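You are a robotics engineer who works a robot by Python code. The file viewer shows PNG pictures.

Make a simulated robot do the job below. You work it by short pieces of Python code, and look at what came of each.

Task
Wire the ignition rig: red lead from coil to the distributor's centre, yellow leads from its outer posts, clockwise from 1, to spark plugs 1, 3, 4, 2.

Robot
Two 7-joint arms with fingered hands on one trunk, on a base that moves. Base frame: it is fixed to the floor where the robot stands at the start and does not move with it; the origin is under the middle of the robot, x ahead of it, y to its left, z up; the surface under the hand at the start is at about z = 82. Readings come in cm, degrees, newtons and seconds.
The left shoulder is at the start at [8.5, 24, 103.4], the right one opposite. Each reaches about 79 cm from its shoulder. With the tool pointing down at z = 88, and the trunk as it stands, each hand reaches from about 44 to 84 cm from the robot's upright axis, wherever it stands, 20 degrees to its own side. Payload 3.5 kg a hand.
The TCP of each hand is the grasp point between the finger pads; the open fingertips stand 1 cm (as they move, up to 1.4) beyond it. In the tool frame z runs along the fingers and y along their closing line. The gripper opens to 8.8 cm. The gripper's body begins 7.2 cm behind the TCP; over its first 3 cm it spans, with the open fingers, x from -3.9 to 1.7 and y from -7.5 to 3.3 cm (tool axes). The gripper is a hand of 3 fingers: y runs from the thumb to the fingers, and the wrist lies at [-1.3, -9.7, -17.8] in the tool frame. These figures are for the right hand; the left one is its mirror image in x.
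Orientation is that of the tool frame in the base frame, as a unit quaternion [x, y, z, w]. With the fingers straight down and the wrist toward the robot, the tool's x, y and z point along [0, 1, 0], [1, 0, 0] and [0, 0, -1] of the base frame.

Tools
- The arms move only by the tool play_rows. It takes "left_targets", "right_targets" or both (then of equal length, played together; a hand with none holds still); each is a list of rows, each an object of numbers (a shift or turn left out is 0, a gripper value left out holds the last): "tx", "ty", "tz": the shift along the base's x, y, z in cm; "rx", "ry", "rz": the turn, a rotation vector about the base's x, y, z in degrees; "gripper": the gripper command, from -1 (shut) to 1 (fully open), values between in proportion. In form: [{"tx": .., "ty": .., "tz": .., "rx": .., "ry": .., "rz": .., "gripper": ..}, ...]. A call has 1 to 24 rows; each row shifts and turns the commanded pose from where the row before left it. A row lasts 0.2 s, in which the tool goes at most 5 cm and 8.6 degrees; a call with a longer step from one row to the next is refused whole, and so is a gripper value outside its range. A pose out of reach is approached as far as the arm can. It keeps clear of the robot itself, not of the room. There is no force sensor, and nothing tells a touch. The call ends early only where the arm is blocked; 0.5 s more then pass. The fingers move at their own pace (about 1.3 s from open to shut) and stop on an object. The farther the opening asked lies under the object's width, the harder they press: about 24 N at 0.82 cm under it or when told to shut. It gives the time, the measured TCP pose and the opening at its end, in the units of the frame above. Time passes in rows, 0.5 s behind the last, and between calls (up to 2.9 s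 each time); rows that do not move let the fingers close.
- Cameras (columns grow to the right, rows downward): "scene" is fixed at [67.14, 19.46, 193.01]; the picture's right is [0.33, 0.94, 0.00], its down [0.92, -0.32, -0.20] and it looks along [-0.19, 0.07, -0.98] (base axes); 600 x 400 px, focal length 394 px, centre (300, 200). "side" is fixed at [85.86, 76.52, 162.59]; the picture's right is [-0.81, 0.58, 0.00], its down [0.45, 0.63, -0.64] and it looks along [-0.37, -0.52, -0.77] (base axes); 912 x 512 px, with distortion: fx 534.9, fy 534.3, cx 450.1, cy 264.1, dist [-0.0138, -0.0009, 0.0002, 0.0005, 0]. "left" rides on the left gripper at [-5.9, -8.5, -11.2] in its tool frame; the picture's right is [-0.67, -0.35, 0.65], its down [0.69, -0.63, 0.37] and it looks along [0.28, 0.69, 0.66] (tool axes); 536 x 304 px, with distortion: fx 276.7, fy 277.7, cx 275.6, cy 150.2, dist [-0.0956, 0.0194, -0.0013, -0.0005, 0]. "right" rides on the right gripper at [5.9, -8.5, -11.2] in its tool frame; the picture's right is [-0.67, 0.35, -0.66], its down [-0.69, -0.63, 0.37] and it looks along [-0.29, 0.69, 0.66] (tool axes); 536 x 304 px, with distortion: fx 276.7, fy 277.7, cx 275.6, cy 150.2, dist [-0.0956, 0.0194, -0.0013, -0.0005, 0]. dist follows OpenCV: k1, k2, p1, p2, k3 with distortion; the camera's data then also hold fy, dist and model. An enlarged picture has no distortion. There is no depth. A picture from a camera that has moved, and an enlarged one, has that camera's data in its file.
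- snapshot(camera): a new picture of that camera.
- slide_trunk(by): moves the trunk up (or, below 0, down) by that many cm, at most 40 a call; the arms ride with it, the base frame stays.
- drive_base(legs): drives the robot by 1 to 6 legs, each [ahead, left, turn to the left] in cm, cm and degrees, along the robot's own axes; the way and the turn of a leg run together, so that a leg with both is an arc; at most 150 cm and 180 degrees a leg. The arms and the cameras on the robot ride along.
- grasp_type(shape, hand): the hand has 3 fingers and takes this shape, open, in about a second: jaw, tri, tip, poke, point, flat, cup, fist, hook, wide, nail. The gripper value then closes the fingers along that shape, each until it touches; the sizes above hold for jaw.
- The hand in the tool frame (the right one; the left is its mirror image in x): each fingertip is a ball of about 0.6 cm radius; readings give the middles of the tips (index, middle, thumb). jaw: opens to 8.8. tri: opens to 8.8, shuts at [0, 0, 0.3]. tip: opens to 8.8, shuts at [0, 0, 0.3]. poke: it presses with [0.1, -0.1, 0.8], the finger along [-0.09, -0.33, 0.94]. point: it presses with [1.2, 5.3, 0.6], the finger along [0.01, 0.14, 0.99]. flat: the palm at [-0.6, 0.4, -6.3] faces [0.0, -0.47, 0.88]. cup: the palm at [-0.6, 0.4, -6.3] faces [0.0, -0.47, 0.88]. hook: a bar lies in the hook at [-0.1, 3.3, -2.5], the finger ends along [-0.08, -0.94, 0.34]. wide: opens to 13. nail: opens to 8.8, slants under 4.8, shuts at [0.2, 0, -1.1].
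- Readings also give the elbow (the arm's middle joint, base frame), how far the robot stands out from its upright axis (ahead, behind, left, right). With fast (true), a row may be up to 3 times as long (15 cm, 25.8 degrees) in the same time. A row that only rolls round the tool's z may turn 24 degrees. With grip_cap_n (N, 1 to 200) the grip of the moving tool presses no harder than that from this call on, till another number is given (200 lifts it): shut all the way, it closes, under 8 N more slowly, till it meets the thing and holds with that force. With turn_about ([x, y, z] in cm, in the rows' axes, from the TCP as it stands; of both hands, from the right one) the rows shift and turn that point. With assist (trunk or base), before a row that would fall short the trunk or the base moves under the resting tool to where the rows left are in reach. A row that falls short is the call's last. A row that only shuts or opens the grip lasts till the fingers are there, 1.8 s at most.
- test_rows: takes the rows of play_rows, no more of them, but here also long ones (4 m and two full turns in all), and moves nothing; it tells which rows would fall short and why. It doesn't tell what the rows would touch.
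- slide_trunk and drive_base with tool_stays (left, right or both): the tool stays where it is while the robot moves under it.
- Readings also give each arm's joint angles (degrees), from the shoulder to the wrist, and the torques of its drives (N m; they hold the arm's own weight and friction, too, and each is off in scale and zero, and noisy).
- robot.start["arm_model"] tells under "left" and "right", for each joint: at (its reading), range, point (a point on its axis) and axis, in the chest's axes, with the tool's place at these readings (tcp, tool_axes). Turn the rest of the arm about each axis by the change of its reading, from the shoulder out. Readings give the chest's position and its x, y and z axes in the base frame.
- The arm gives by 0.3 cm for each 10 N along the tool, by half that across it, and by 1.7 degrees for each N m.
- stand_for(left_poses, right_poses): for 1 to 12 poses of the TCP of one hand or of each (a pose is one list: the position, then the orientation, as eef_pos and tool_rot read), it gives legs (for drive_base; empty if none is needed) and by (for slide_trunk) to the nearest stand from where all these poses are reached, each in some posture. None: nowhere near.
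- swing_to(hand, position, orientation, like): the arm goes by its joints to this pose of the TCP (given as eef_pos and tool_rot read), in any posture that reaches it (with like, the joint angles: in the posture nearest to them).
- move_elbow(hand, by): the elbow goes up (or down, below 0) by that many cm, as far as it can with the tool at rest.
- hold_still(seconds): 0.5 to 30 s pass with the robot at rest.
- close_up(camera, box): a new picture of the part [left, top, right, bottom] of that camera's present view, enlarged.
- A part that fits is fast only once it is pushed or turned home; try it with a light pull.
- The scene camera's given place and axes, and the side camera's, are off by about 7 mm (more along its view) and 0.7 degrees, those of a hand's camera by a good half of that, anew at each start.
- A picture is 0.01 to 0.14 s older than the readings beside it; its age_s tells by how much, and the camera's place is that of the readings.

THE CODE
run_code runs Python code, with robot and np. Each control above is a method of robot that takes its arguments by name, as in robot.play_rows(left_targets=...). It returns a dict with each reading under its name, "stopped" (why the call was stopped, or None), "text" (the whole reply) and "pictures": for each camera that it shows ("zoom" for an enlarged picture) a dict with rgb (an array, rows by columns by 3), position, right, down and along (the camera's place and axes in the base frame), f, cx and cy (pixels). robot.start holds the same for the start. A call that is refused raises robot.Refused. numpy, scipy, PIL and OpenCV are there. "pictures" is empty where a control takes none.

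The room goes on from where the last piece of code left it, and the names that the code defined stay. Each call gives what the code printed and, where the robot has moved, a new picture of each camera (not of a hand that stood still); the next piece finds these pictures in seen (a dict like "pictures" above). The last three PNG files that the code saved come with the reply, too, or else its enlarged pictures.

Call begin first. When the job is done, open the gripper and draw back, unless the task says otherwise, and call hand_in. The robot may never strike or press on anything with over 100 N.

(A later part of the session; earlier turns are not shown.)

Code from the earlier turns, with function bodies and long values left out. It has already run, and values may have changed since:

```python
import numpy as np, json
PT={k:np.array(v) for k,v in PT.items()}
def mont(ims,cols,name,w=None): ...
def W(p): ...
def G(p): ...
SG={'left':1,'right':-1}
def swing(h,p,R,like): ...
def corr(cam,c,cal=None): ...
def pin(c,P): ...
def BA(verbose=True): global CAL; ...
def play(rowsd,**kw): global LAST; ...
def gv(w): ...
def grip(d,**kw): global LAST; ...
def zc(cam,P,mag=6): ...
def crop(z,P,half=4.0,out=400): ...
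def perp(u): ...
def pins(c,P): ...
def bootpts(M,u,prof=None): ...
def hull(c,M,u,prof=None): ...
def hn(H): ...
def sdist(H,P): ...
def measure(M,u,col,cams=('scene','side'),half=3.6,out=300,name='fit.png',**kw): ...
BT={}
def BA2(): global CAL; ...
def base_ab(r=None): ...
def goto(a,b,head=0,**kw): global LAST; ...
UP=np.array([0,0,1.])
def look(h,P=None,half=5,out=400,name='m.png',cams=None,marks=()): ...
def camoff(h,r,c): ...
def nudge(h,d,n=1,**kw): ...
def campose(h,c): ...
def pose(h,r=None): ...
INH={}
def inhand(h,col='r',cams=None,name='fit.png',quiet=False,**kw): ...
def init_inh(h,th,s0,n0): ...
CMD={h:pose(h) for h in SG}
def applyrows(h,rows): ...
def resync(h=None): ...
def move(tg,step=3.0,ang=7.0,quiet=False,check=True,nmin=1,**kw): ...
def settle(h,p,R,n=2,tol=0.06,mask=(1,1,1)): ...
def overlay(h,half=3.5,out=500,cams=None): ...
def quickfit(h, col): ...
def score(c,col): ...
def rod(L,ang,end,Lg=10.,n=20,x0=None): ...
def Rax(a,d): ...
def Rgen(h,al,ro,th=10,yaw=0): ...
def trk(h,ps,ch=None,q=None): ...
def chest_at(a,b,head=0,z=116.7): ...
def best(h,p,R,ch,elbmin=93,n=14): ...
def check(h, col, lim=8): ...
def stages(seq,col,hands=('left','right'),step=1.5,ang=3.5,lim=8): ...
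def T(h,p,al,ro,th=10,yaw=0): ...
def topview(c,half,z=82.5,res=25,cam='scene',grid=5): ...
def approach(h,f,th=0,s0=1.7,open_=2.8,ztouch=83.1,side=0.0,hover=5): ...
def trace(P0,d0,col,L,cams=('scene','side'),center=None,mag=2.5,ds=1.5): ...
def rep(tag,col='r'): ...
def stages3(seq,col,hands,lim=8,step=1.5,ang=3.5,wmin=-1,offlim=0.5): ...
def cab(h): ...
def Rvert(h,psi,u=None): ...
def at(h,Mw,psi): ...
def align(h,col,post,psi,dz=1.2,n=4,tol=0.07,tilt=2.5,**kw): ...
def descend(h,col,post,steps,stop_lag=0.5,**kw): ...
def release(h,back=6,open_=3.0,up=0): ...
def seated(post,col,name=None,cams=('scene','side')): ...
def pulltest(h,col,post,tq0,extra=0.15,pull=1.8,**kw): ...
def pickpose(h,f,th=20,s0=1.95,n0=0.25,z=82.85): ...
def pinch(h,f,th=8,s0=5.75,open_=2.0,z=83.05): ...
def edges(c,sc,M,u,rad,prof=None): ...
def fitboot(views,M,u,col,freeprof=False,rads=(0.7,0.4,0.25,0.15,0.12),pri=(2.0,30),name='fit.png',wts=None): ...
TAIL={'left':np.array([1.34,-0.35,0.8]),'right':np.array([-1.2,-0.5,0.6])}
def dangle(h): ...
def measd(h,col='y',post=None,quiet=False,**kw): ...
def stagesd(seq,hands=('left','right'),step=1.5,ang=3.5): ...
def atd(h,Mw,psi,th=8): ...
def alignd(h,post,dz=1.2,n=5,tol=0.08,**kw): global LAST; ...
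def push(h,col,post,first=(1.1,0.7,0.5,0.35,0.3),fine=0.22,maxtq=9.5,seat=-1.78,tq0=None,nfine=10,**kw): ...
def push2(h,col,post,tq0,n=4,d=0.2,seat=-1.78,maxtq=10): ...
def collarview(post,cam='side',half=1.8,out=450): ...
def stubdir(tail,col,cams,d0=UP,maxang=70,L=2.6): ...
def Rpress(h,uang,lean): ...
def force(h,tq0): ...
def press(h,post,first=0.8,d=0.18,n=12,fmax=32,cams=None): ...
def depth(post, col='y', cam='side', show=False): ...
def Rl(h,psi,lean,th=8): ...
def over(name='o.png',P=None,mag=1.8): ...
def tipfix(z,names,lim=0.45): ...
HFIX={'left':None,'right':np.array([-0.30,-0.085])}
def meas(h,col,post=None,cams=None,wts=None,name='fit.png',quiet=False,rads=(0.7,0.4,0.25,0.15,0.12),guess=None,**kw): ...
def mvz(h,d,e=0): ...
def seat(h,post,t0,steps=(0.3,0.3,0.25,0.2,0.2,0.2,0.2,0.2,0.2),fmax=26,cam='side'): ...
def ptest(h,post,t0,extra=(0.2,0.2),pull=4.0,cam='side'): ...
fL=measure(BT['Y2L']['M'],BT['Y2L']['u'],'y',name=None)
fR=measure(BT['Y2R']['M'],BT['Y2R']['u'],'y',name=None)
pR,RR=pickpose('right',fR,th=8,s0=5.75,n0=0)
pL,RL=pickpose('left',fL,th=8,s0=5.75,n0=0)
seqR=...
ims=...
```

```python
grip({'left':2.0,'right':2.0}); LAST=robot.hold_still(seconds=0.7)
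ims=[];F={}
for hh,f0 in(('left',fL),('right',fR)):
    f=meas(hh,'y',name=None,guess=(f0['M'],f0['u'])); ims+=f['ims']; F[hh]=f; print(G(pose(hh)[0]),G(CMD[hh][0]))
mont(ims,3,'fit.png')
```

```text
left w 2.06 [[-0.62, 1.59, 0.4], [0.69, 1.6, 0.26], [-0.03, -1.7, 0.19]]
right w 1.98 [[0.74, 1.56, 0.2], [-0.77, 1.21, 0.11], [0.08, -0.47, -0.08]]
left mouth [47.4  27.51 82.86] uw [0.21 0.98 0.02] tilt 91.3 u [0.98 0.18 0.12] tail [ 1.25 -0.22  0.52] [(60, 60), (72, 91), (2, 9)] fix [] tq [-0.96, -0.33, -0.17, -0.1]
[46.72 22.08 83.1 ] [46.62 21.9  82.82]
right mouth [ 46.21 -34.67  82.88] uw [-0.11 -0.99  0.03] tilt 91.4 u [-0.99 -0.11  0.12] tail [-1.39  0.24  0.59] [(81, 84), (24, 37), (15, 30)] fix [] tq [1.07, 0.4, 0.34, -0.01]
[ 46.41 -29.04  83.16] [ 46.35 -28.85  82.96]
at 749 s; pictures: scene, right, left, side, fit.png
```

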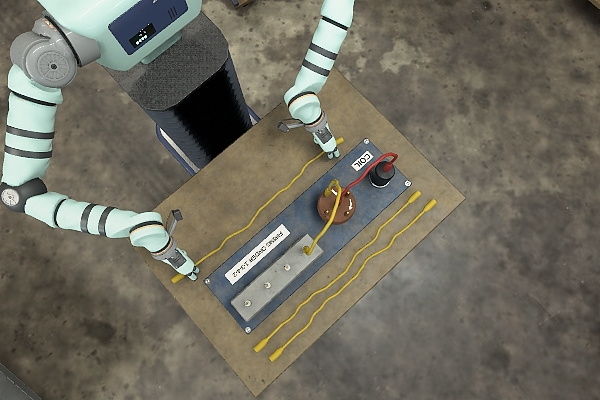

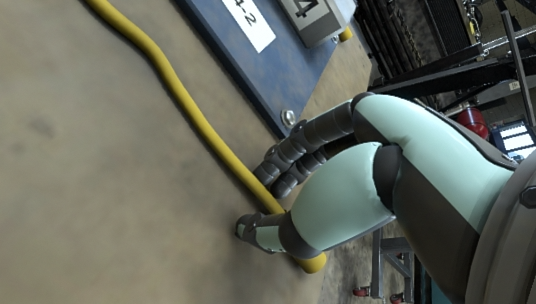

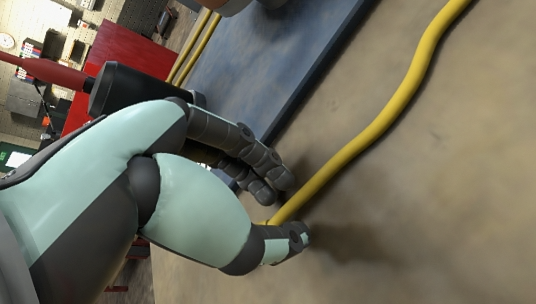

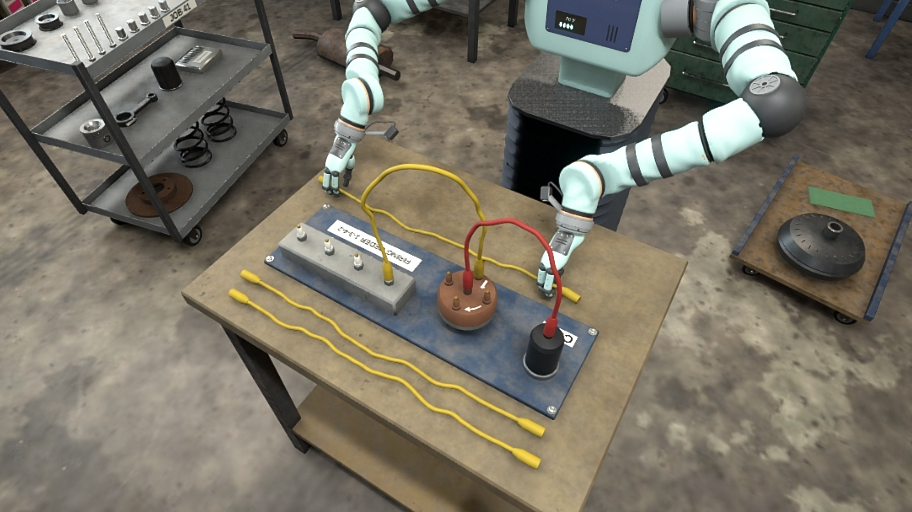

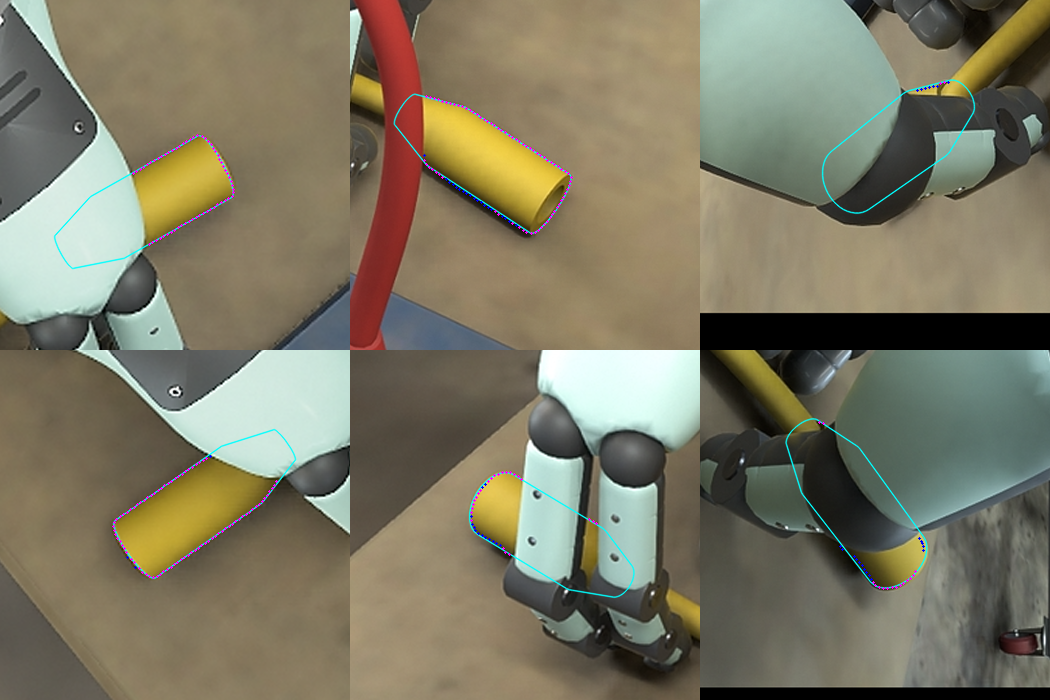

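```python
move({'left':(CMD['left'][0]+0.1*UP+W([0,-0.2,0]),CMD['left'][1]),'right':(CMD['right'][0]+W([0.2,0.1,0]),CMD['right'][1])},quiet=True,check=False)
grip({'left':0,'right':0},grip_cap_n=10); LAST=robot.hold_still(seconds=0.5)
ims=[]
for hh in('left','right'):
    t=np.radians(8); u=np.array([SG[hh]*0.96,-0.2,-0.1]); u/=np.linalg.norm(u); INH[hh]=(np.array([SG[hh]*1.5,-0.3,0.8])+4.2*u,u)
    f=meas(hh,'y',name=None); ims+=f['ims']
move({hh:(CMD[hh][0]+1.5*UP-SG[hh]*W([0,0.3,0]),CMD[hh][1]) for hh in SG},step=0.5,quiet=True)
for hh in('left','right'):
    f=meas(hh,'y',name=None); ims+=f['ims']; print(LAST[hh+'_fingertips'])
mont(ims,6,'fit.png')
```

```text
left w 0.01 [[-0.81, 0.4, 0.45], [0.72, 0.44, 0.49], [-0.18, -1.25, 0.4]]
right w 0.0 [[0.9, 0.28, 0.38], [-0.75, 0.44, 0.55], [0.08, -1.3, 0.43]]
left mouth [47.14 27.28 83.66] uw [0.18 0.92 0.35] tilt 110.7 u [ 0.96  0.15 -0.22] tail [ 1.48 -0.48  1.15] [(58, 58), (48, 86), (15, 50)] fix [] tq [-0.46, -0.22, -0.13, -0.08]
right mouth [ 45.64 -34.52  83.7 ] uw [-0.13 -0.95  0.27] tilt 105.7 u [-0.98 -0.13 -0.13] tail [-1.64 -0.39  1.02] [(80, 81), (21, 45), (51, 83)] fix [] tq [0.09, 0.16, -0.13, -0.06]
left mouth [47.34 27.05 82.9 ] uw [ 0.21  0.95 -0.22] tilt 77.3 u [0.92 0.18 0.36] tail [ 1.31 -0.48  1.23] [(53, 53), (62, 86), (34, 43)] fix [] tq [-0.71, -0.35, -0.08, -0.08]
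[[-1.01, 0.27, 0.4], [0.72, 0.44, 0.49], [-0.19, -1.06, 0.43]]
right mouth [ 45.47 -34.4   82.88] uw [-0.18 -0.97 -0.14] tilt 81.8 u [-0.94 -0.18  0.28] tail [-1.62 -0.51  1.08] [(73, 75), (18, 35), (40, 58)] fix [] tq [1.5, -0.15, 0.52, 0.03]
[[0.78, 0.27, 0.36], [-0.7, 0.32, 0.45], [0.16, -1.18, 0.56]]
at 755 s; pictures: scene, right, left, side
```

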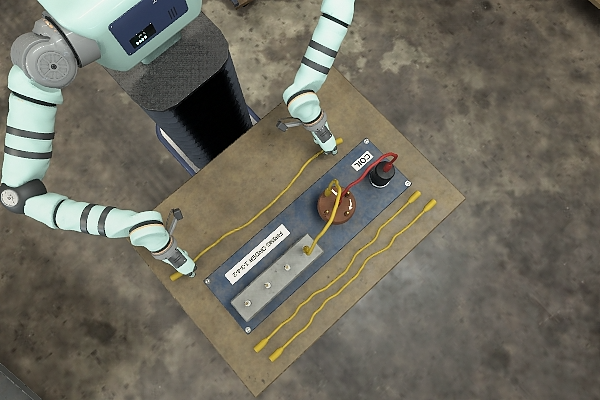

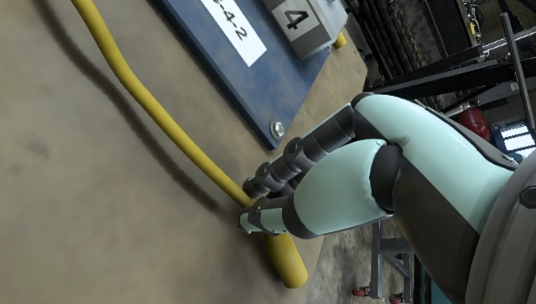

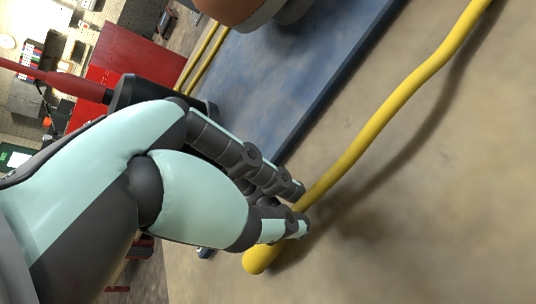

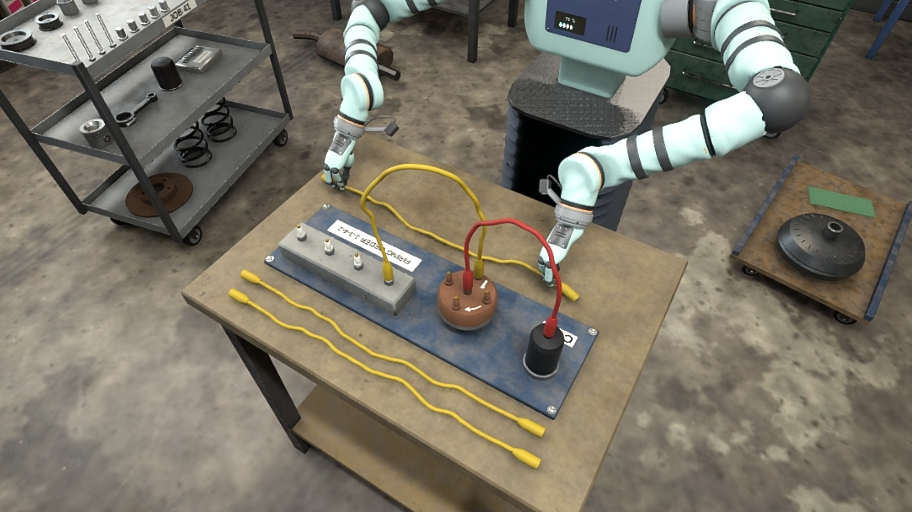

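```python
for hh in SG: TAIL[hh]=INH[hh][0]-4.2*INH[hh][1]
move({hh:(CMD[hh][0]+4.5*UP-SG[hh]*W([0,0.5,0])+W([-1.5,0,0]),CMD[hh][1]) for hh in SG},step=0.8,quiet=True); LAST=robot.hold_still(seconds=1)
ims=[]
for hh in SG:
    f=measd(hh,name=None); ims+=f['ims']+[crop(zc(hh,pose(hh)[0],4),pose(hh)[0],2.5,350)['rgb']]
mont(ims,4,'fit.png'); print(G(pose('left')[0]),G(pose('right')[0]))
```

```text
left mouth [44.68 22.38 84.88] tilt 6.1 tail [ 0.67 -0.83  0.22] moved 1.24 [0, 13, 44] [  96   53 -104  109   66  -74  111] elb [ 26.  43. 122.]
  right mouth [ 44.53 -29.67  83.79] tilt 2.5 tail [-1.61 -0.52  1.3 ] moved 0.21 [0, 62, 35] [ 38  69 -37 110  63 -81  69] elb [ 12. -44. 108.]
[45.36 21.24 89.18] [ 45.03 -28.07  89.04]
at 764 s; pictures: scene, right, left, side, fit.png
```

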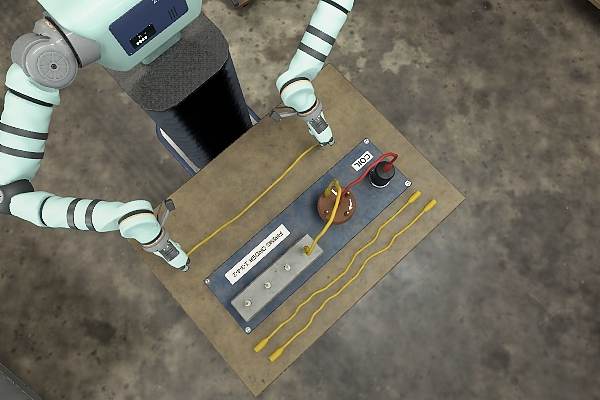

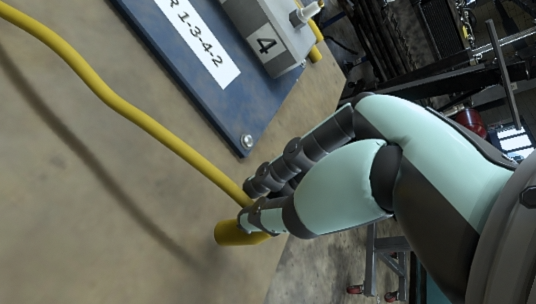

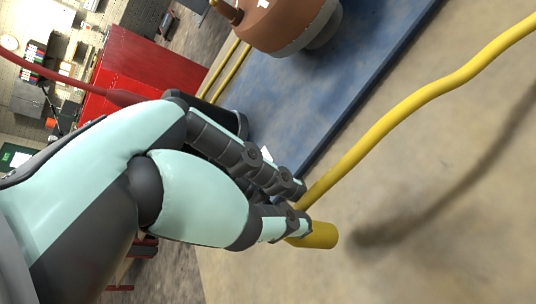

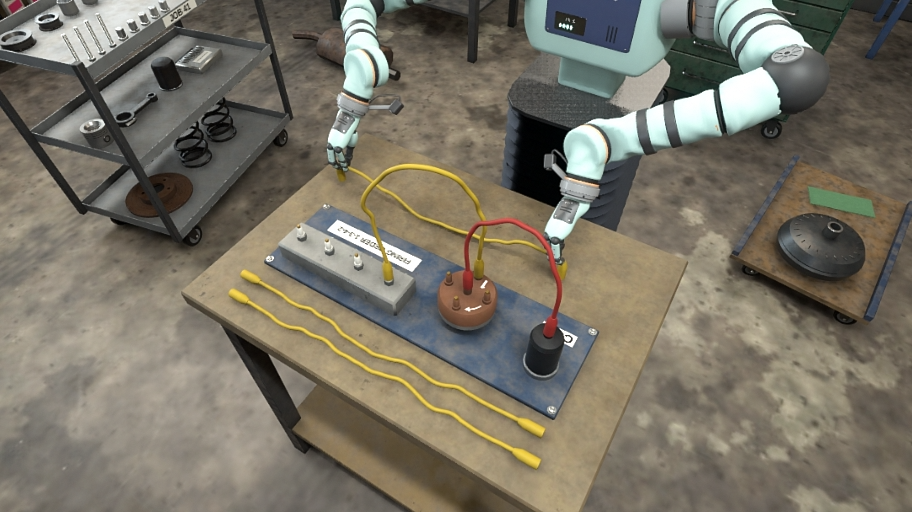

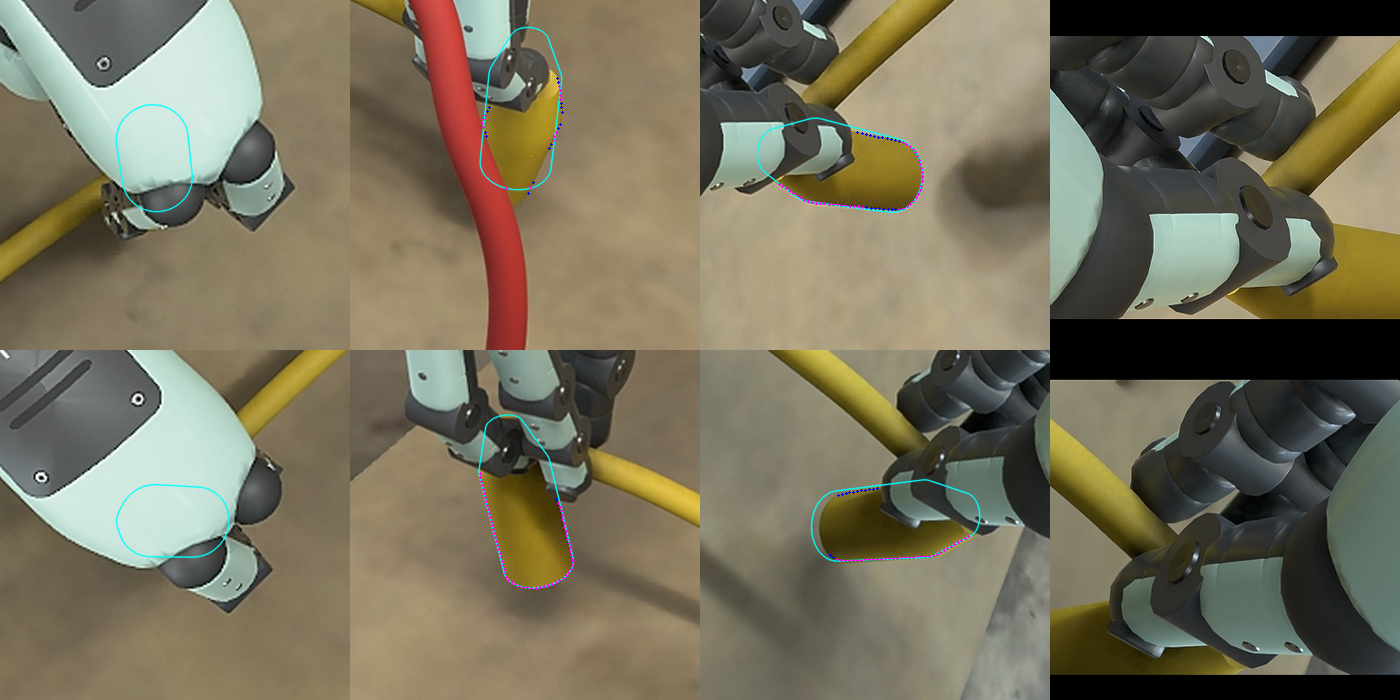

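```python
TAIL['left']=np.array([1.35,-0.5,1.0])
def both(a,bc,z,span,al,ro,yaw=0):
    s=1 if yaw==0 else -1
    return {hh:T(hh,(a,bc+s*SG[hh]*span/2,z),al,ro,8,yaw) for hh in SG}
S=[both(44,-3,96,48.5,0,0),both(44,-2,102,45.5,30,5),both(44,0,105,38.5,60,20),both(45,1,106,30,90,40)]
for hh in SG: trk(hh,[s[hh] for s in S])
stagesd(S[:2])
```

```text
[44. 21. 96.] [ 103.   58. -101.  115.   77.  -79.  110.] step 3 marg 29 elb [ 24.  44. 126.] wr [ 34.  20. 114.]
   [ 44.  21. 102.] [ 95.  76. -90. 121.  68. -52. 109.] step 5 marg 22 elb [ 18.  51. 125.] wr [ 33.  28. 117.]
   [ 44.  19. 105.] [ 70.  79. -71. 129.  27. -46. 152.] step 9 marg 14 elb [ 15.  55. 119.] wr [ 29.  30. 113.]
   [ 45.  16. 106.] [ 37.  47. -39. 130.   9. -72. 169.] step 7 marg 3 elb [14. 48. 99.] wr [ 26.  23. 107.]
   [ 44. -27.  96.] [ 44.  74. -34. 116.  76. -90.  74.] step 4 marg 28 elb [ 13. -45. 111.] wr [ 34. -26. 114.]
   [ 44. -25. 102.] [ 32.  80. -17. 114.  90. -65.  68.] step 5 marg 28 elb [  9. -47. 113.] wr [ 33. -32. 117.]
   [ 44. -19. 105.] [ 17.  67.  -4. 124.  66. -48.  91.] step 6 marg 20 elb [  6. -46. 105.] wr [ 29. -30. 113.]
   [ 45. -14. 106.] [ 15.  29.  -3. 131.  29. -59. 121.] step 7 marg 12 elb [  6. -32.  90.] wr [ 26. -21. 107.]
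0
  left mouth [43.79 22.88 91.34] tilt 0.4 tail [ 1.29 -0.31  1.16] moved 0.25 [15, 79, 68] [ 104   58 -101  115   78  -79  110] elb [ 24.  44. 126.]
  right mouth [ 43.57 -29.05  90.93] tilt 0.8 tail [-1.52 -0.56  1.  ] moved 0.31 [0, 65, 38] [ 44  74 -34 115  76 -90  74] elb [ 13. -45. 112.]
1
  left mouth [43.82 21.57 96.71] tilt 1.5 tail [ 1.23 -0.56  1.05] moved 0.28 [37, 73, 18] [ 96  75 -91 121  68 -51 109] elb [ 18.  52. 125.]
  right mouth [ 43.84 -25.99  96.09] tilt 2.6 tail [-1.7  -0.53  1.26] moved 0.31 [24, 61, 23] [ 32  80 -18 114  89 -63  67] elb [  8. -47. 113.]
at 775 s; pictures: scene, right, left, side, fit.png
```

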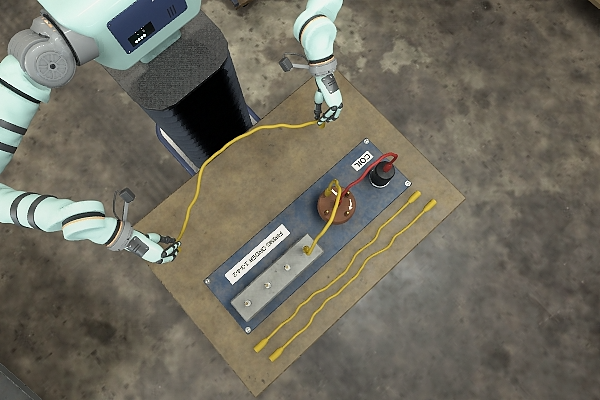

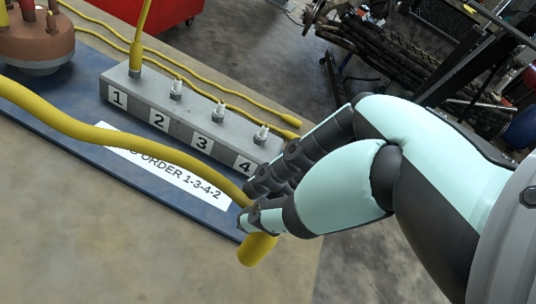

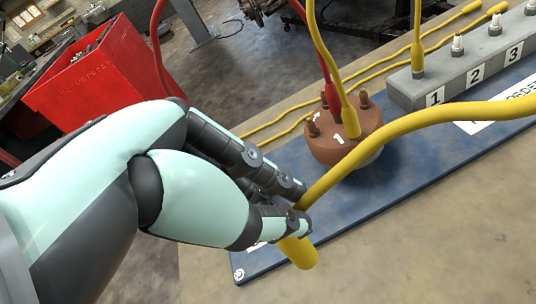

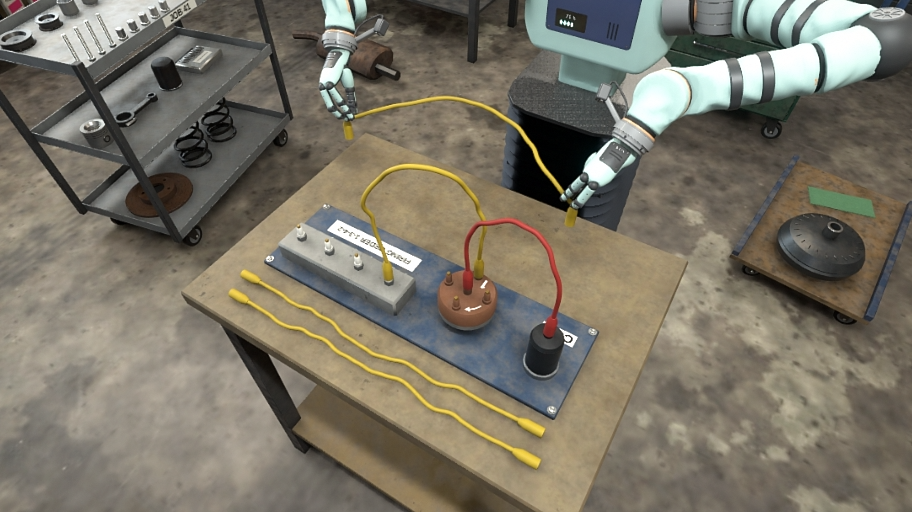

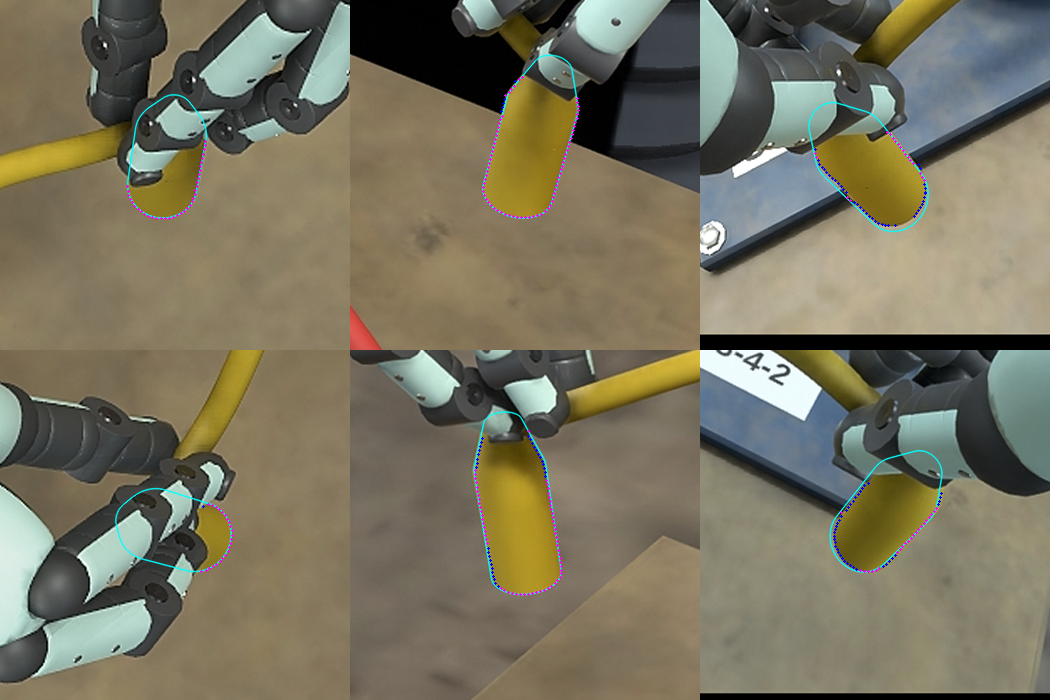

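```python
RB=Rl('left',-53,14); pB=PT['B']+1.2*UP+4.2*UP-RB@TAIL['left']
S2=[both(45,1,105,38.5,60,20),
    {'left':(W([50,21,106]),Rl('left',-57,8)),'right':(W([45,-10,106]),Rl('right',48,12))},
    {'left':(pB+2.5*UP+W([-3,3,0]),RB),'right':(W([45,-8,104]),Rl('right',48,25))}]
trk('left',[s['left'] for s in S2]+[(pB,RB),(pB-3.5*UP,RB)]); trk('right',[s['right'] for s in S2])
stagesd(S2[:2])
```

```text
[ 45.  20. 105.] [ 69.  79. -70. 126.  26. -42. 149.] step 9 marg 17 elb [ 14.  55. 119.] wr [ 30.  31. 113.]
   [ 50.  21. 106.] [ 35.  54. -36. 114.  -9. -37. 169.] step 8 marg 3 elb [ 12.  51. 102.] wr [ 32.  31. 105.]
   [ 58.  20. 102.] [ 35.  30. -26.  90. -32. -19. 160.] step 9 marg 5 elb [14. 41. 95.] wr [39. 28. 99.]
   [61. 17. 99.] [ 38.  17. -18.  77. -41.  -9. 152.] step 6 marg 14 elb [16. 35. 94.] wr [43. 25. 96.]
   [61. 17. 96.] [ 35.   9.  -9.  71. -49.   2. 144.] step 5 marg 20 elb [15. 31. 92.] wr [43. 25. 93.]
   [ 45. -18. 105.] [ 21.  65.  -8. 122.  64. -48.  92.] step 6 marg 22 elb [  7. -45. 105.] wr [ 30. -29. 113.]
   [ 45. -10. 106.] [ 11.  12.  -7. 126.   8. -39. 107.] step 9 marg 16 elb [  3. -24.  88.] wr [ 26. -17. 103.]
   [ 45.  -8. 104.] [  8.   5.  -8. 116. -10. -10. 100.] step 14 marg 17 elb [  1. -21.  87.] wr [ 27. -15.  97.]
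left at [ 45.26  20.43 105.53] err [0.26 0.18 0.53] rot 0.2 w 0.01 q [ 71.  80. -72. 126.  27. -42. 150.] elb [ 14.  55. 120.]
0
  left mouth [45.16 19.81 99.58] tilt 5.2 tail [ 1.26 -0.43  1.18] moved 0.19 [61, 70, 17] [ 71  80 -72 126  27 -42 150] elb [ 14.  55. 120.]
  right mouth [ 44.87 -18.11  98.73] tilt 1.9 tail [-1.66 -0.54  1.15] moved 0.11 [3, 84, 41] [ 20  65  -8 122  65 -48  91] elb [  7. -45. 105.]
1
  left mouth [ 52.11  19.66 100.95] tilt 18.9 tail [ 1.28 -0.26  1.23] moved 0.17 [81, 84, 7] [ 33  51 -31 115  -2 -37 159] elb [ 12.  50. 100.]
  right mouth [ 46.11  -9.05 100.1 ] tilt 1.2 tail [-1.64 -0.21  1.36] moved 0.39 [9, 94, 54] [ 11  12  -6 127  10 -40 106] elb [  3. -25.  88.]
at 788 s; pictures: scene, right, left, side, fit.png
```

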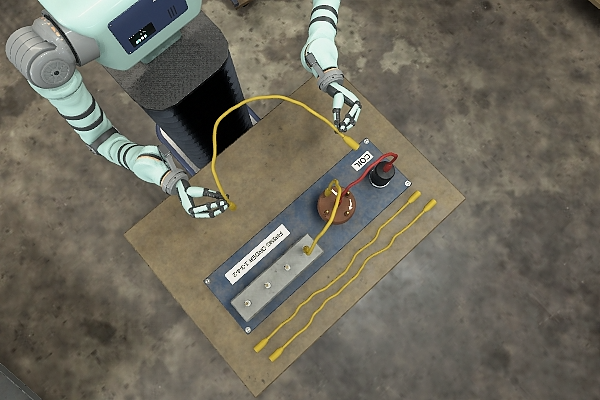

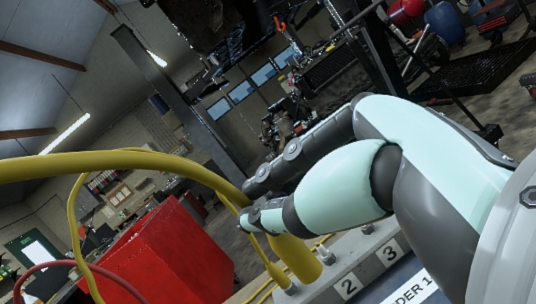

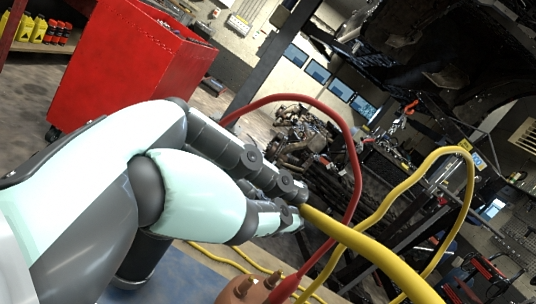

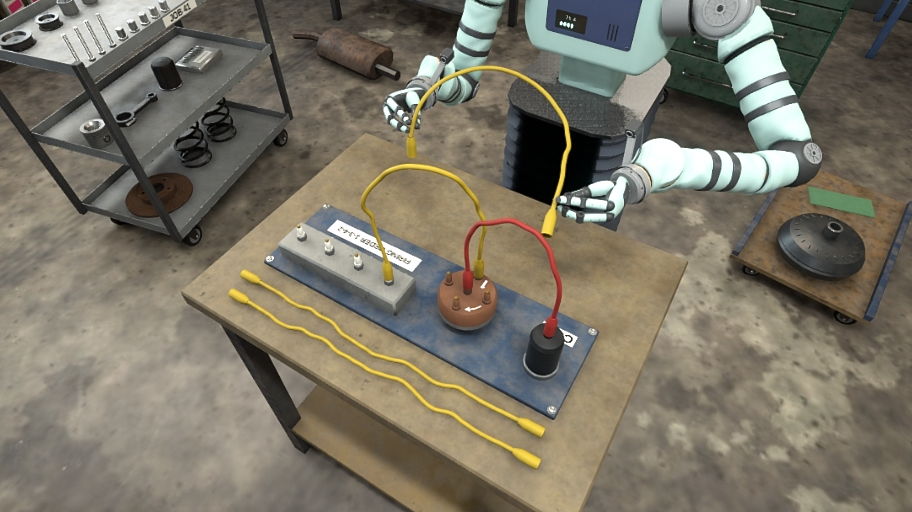

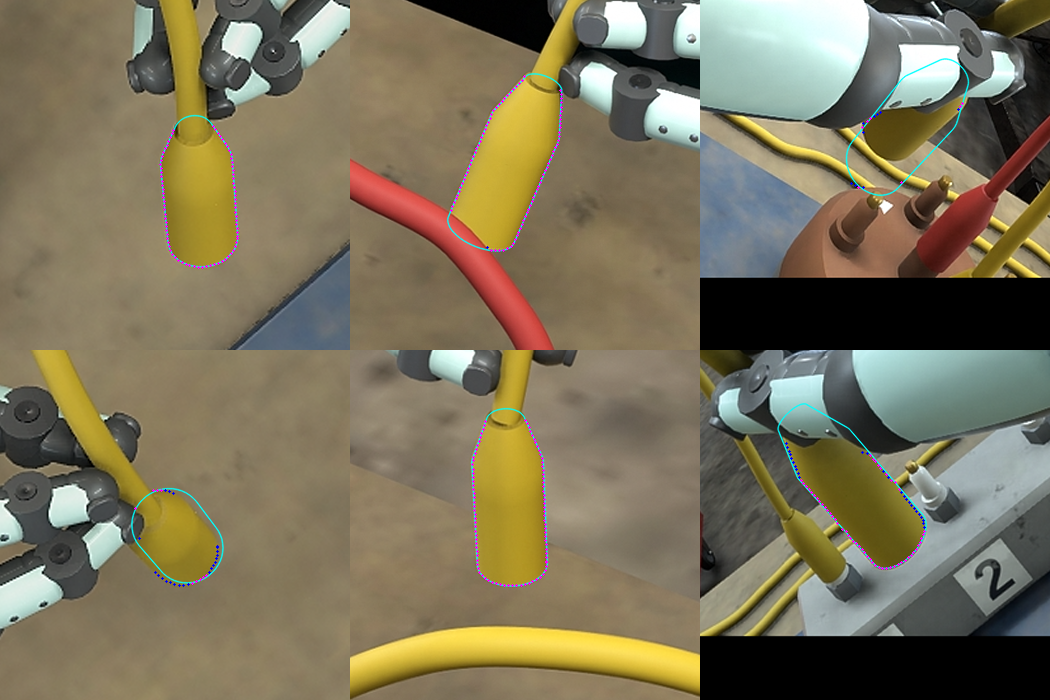

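```python
LAST=robot.hold_still(seconds=1.0)
h='left'; f=meas(h,'y',cams=('scene','side'),name=None); print(LAST['left_fingertips'],LAST['right_fingertips'])
tail=f['M']-4.2*f['u']; d=stubdir(tail,'y',('scene','side')); print('stub',G(d),pose(h)[1].T@d)
ims=look(h,pose(h)[0],half=3.5,out=450,name=None)+look('right',pose('right')[0],half=3.5,out=450,name=None); mont(ims,3,'m.png')
```

```text
left mouth [ 53.86  21.11 102.66] uw [ 0.44  0.09 -0.89] tilt 26.9 u [0.92 0.32 0.23] tail [-0.05  1.24  1.26] [(4, 12), (95, 99)] fix [] tq [3.88, -0.28, 0.05, -0.12]
[[-1.17, 0.23, 0.35], [0.92, -0.56, 0.02], [0.05, -0.56, 0.42]] [[0.72, 0.21, 0.44], [-0.7, 0.32, 0.45], [0.0, -1.29, 0.53]]
stub [0.97 0.13 0.18] [-0.11  0.9   0.42]
at 789 s; pictures: scene, side, m.png
```

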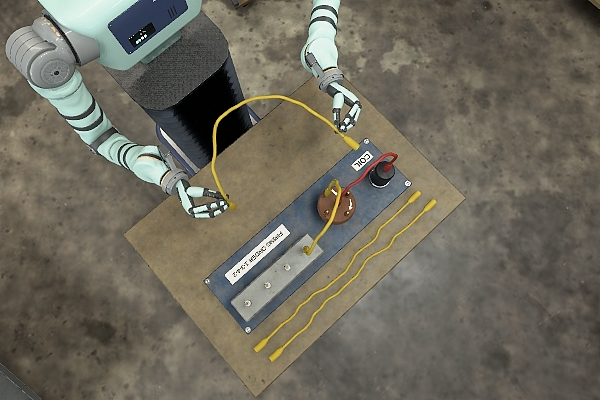

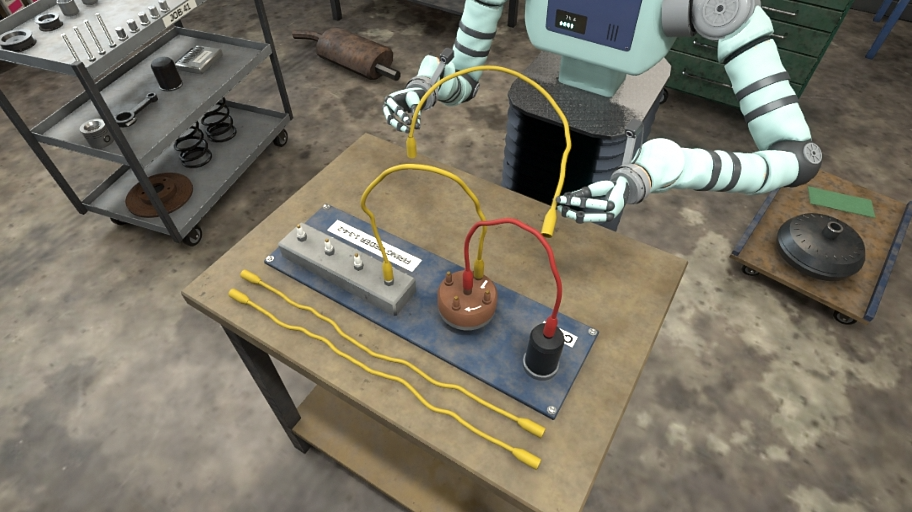

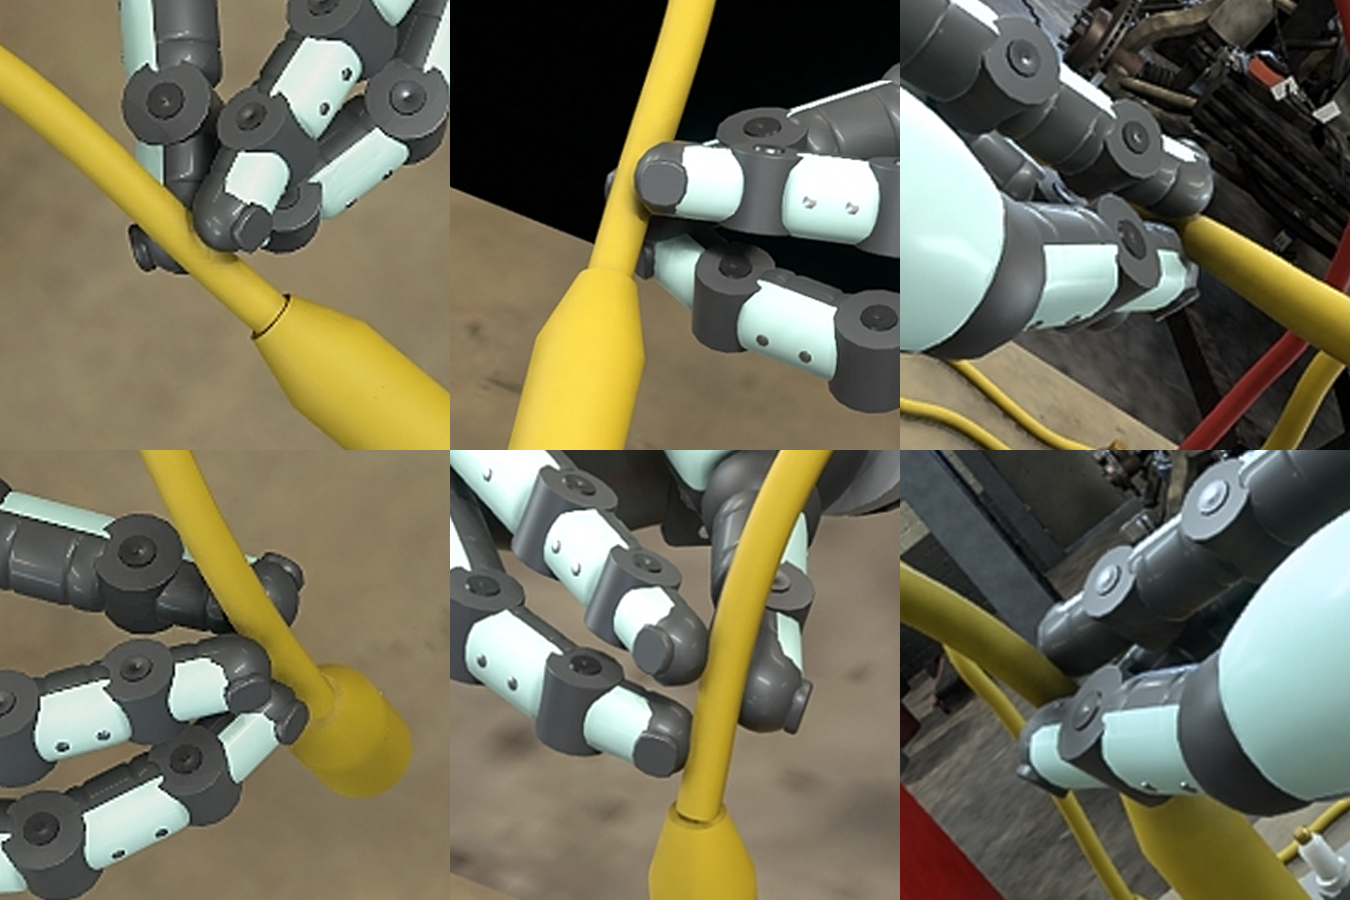

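```python
move(both(44,1,97,37,62,20),step=2.0,ang=5,quiet=True)
move(both(43,0,88.5,44,35,5),step=2.0,ang=5,quiet=True)
print(LAST['left_fingertips'],LAST['right_fingertips'])
ims=look('left',pose('left')[0]-2*UP,half=5,out=400,name=None)+look('right',pose('right')[0]-2*UP,half=5,out=400,name=None); mont(ims,3,'m.png')
```

```text
[[-0.99, 0.13, 0.28], [0.92, -0.56, 0.02], [0.05, -0.56, 0.42]] [[0.79, 0.09, 0.36], [-0.61, 0.19, 0.56], [-0.07, -1.21, 0.54]]
at 797 s; pictures: scene, right, left, side, m.png
```

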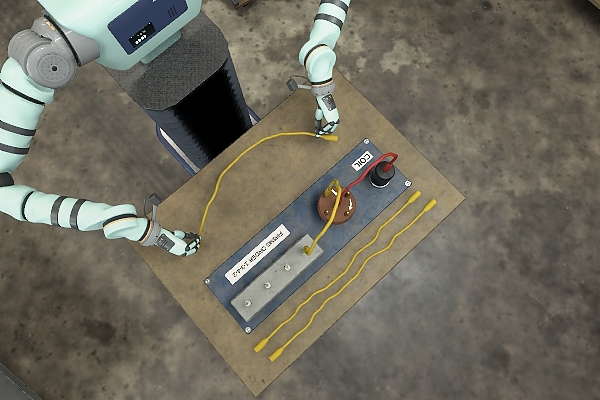

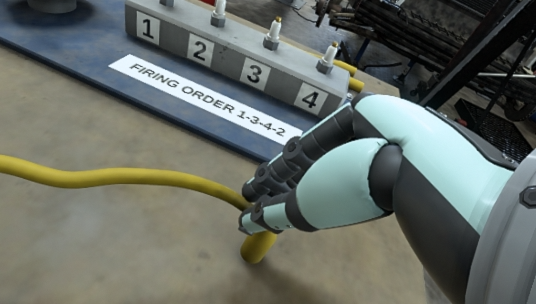

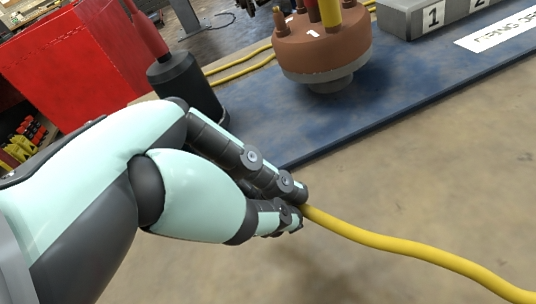

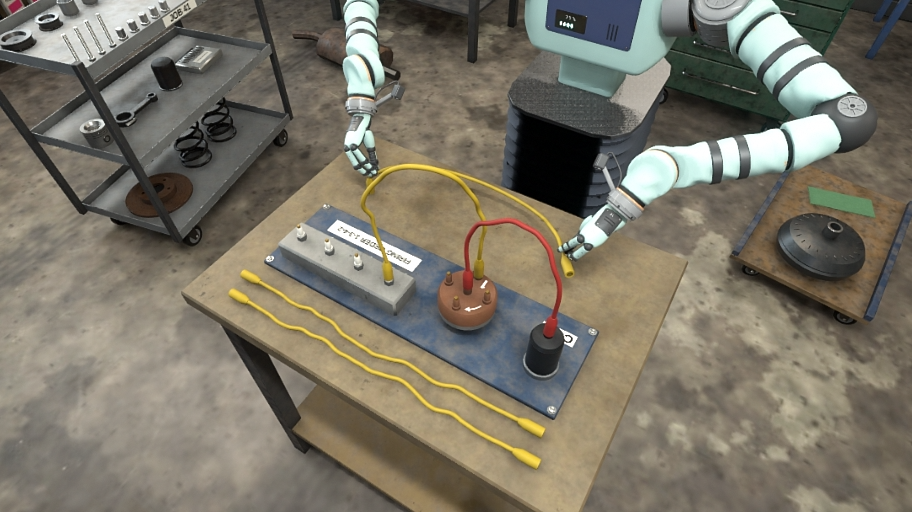

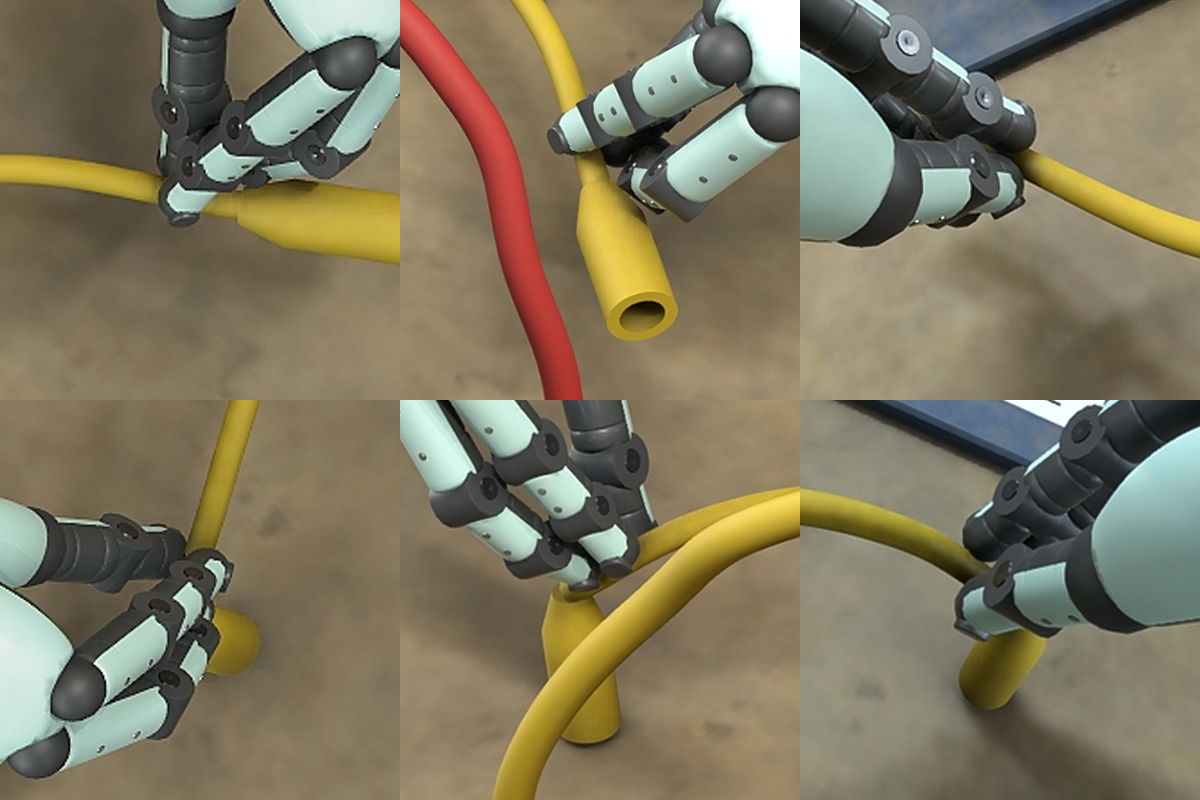

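```python
move({'left':T('left',(41,23,84.3),15,0,8),'right':T('right',(43,-22,90),10,0,8)},step=1.0,ang=3,quiet=True)
grip({'left':2.5})
move({'left':T('left',(41,25,93),0,0,8)},step=2,quiet=True)
print(LAST['right_fingertips'])
over(P=W([44,3,85]),mag=1.8)
```

```text
left w 2.56 [[-0.68, 1.91, 0.35], [0.66, 1.93, 0.3], [0.04, -1.92, 0.26]]
left at [41.25 25.19 93.6 ] err [0.25 0.19 0.6 ] rot 0.3 w 2.49 q [ 79.  65. -80. 122.  72. -91. 107.] elb [ 21.  50. 118.]
[[0.79, 0.09, 0.36], [-0.76, 0.27, 0.43], [-0.07, -1.21, 0.54]]
(400, 600, 3) (514, 912, 3)
at 808 s; pictures: scene, right, left, side, o.png
```

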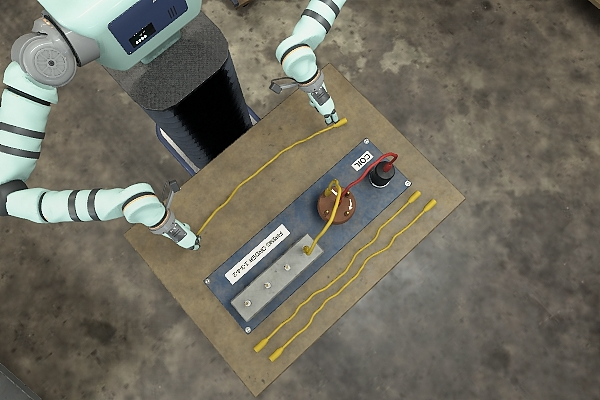

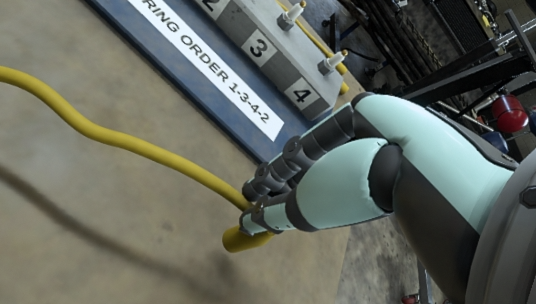

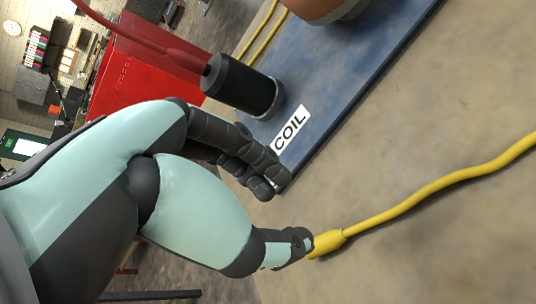

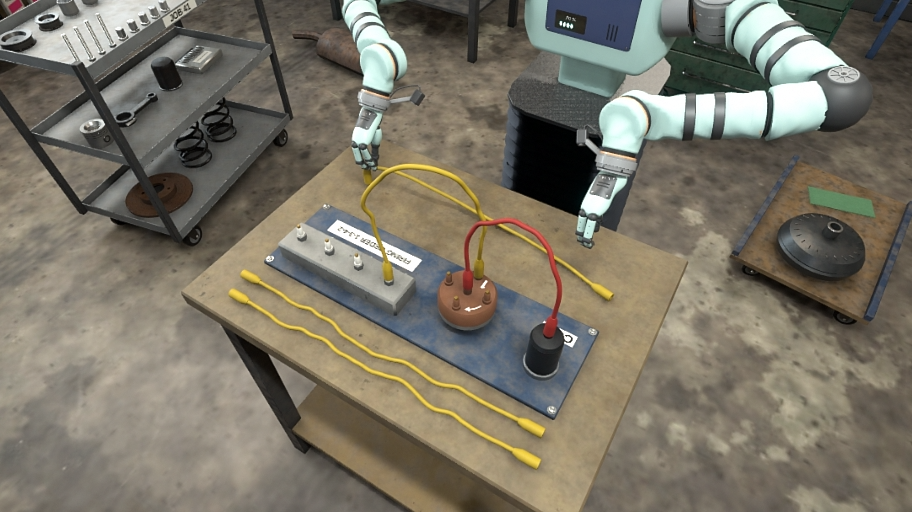

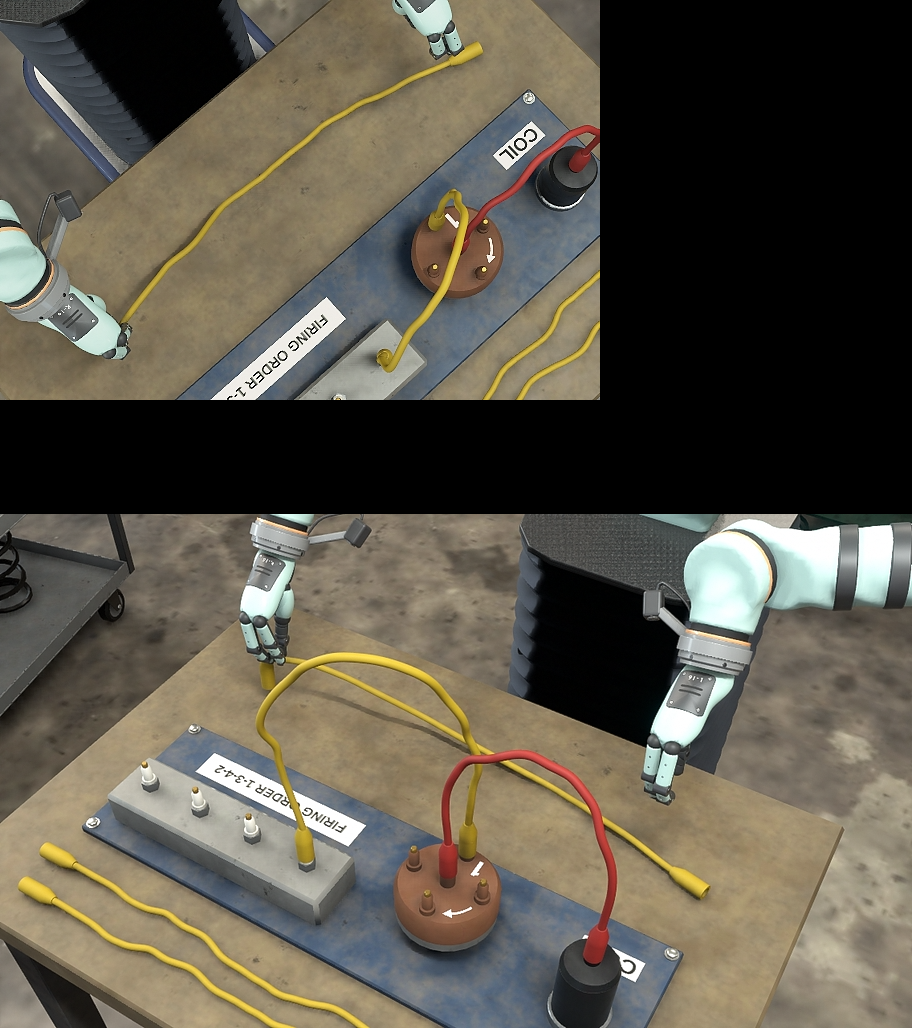

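```python
move({'right':T('right',(43,-21,94),10,0,8)},step=1.0,quiet=True); LAST=robot.hold_still(seconds=0.5)
p,R=pose('right'); P0=p+R@np.array([2.0,-0.4,0.6])
pts,ims=trace(P0,W([-0.2,1,0])/1.02,'y',48,center=W([42,3,87]),mag=1.9); print(G(pts)[::2].round(1).tolist()); mont(ims,1,'o.png')
```

```text
[[42.8, -19.1, 93.4], [41.8, -16.4, 93.1], [41.5, -13.6, 92.3], [42.0, -11.0, 93.6], [42.5, -8.3, 94.9], [42.7, -5.4, 95.6], [43.0, -2.4, 95.9], [43.0, 0.2, 94.7], [42.5, 2.0, 92.4], [41.7, 2.7, 89.6], [40.9, 3.0, 86.7], [40.0, 2.8, 84.0], [39.4, 3.5, 81.1], [38.7, 2.8, 78.3], [37.8, 2.2, 75.5], [37.0, 1.7, 72.7], [36.1, 1.2, 69.8]]
at 811 s; pictures: scene, right, side, o.png
```

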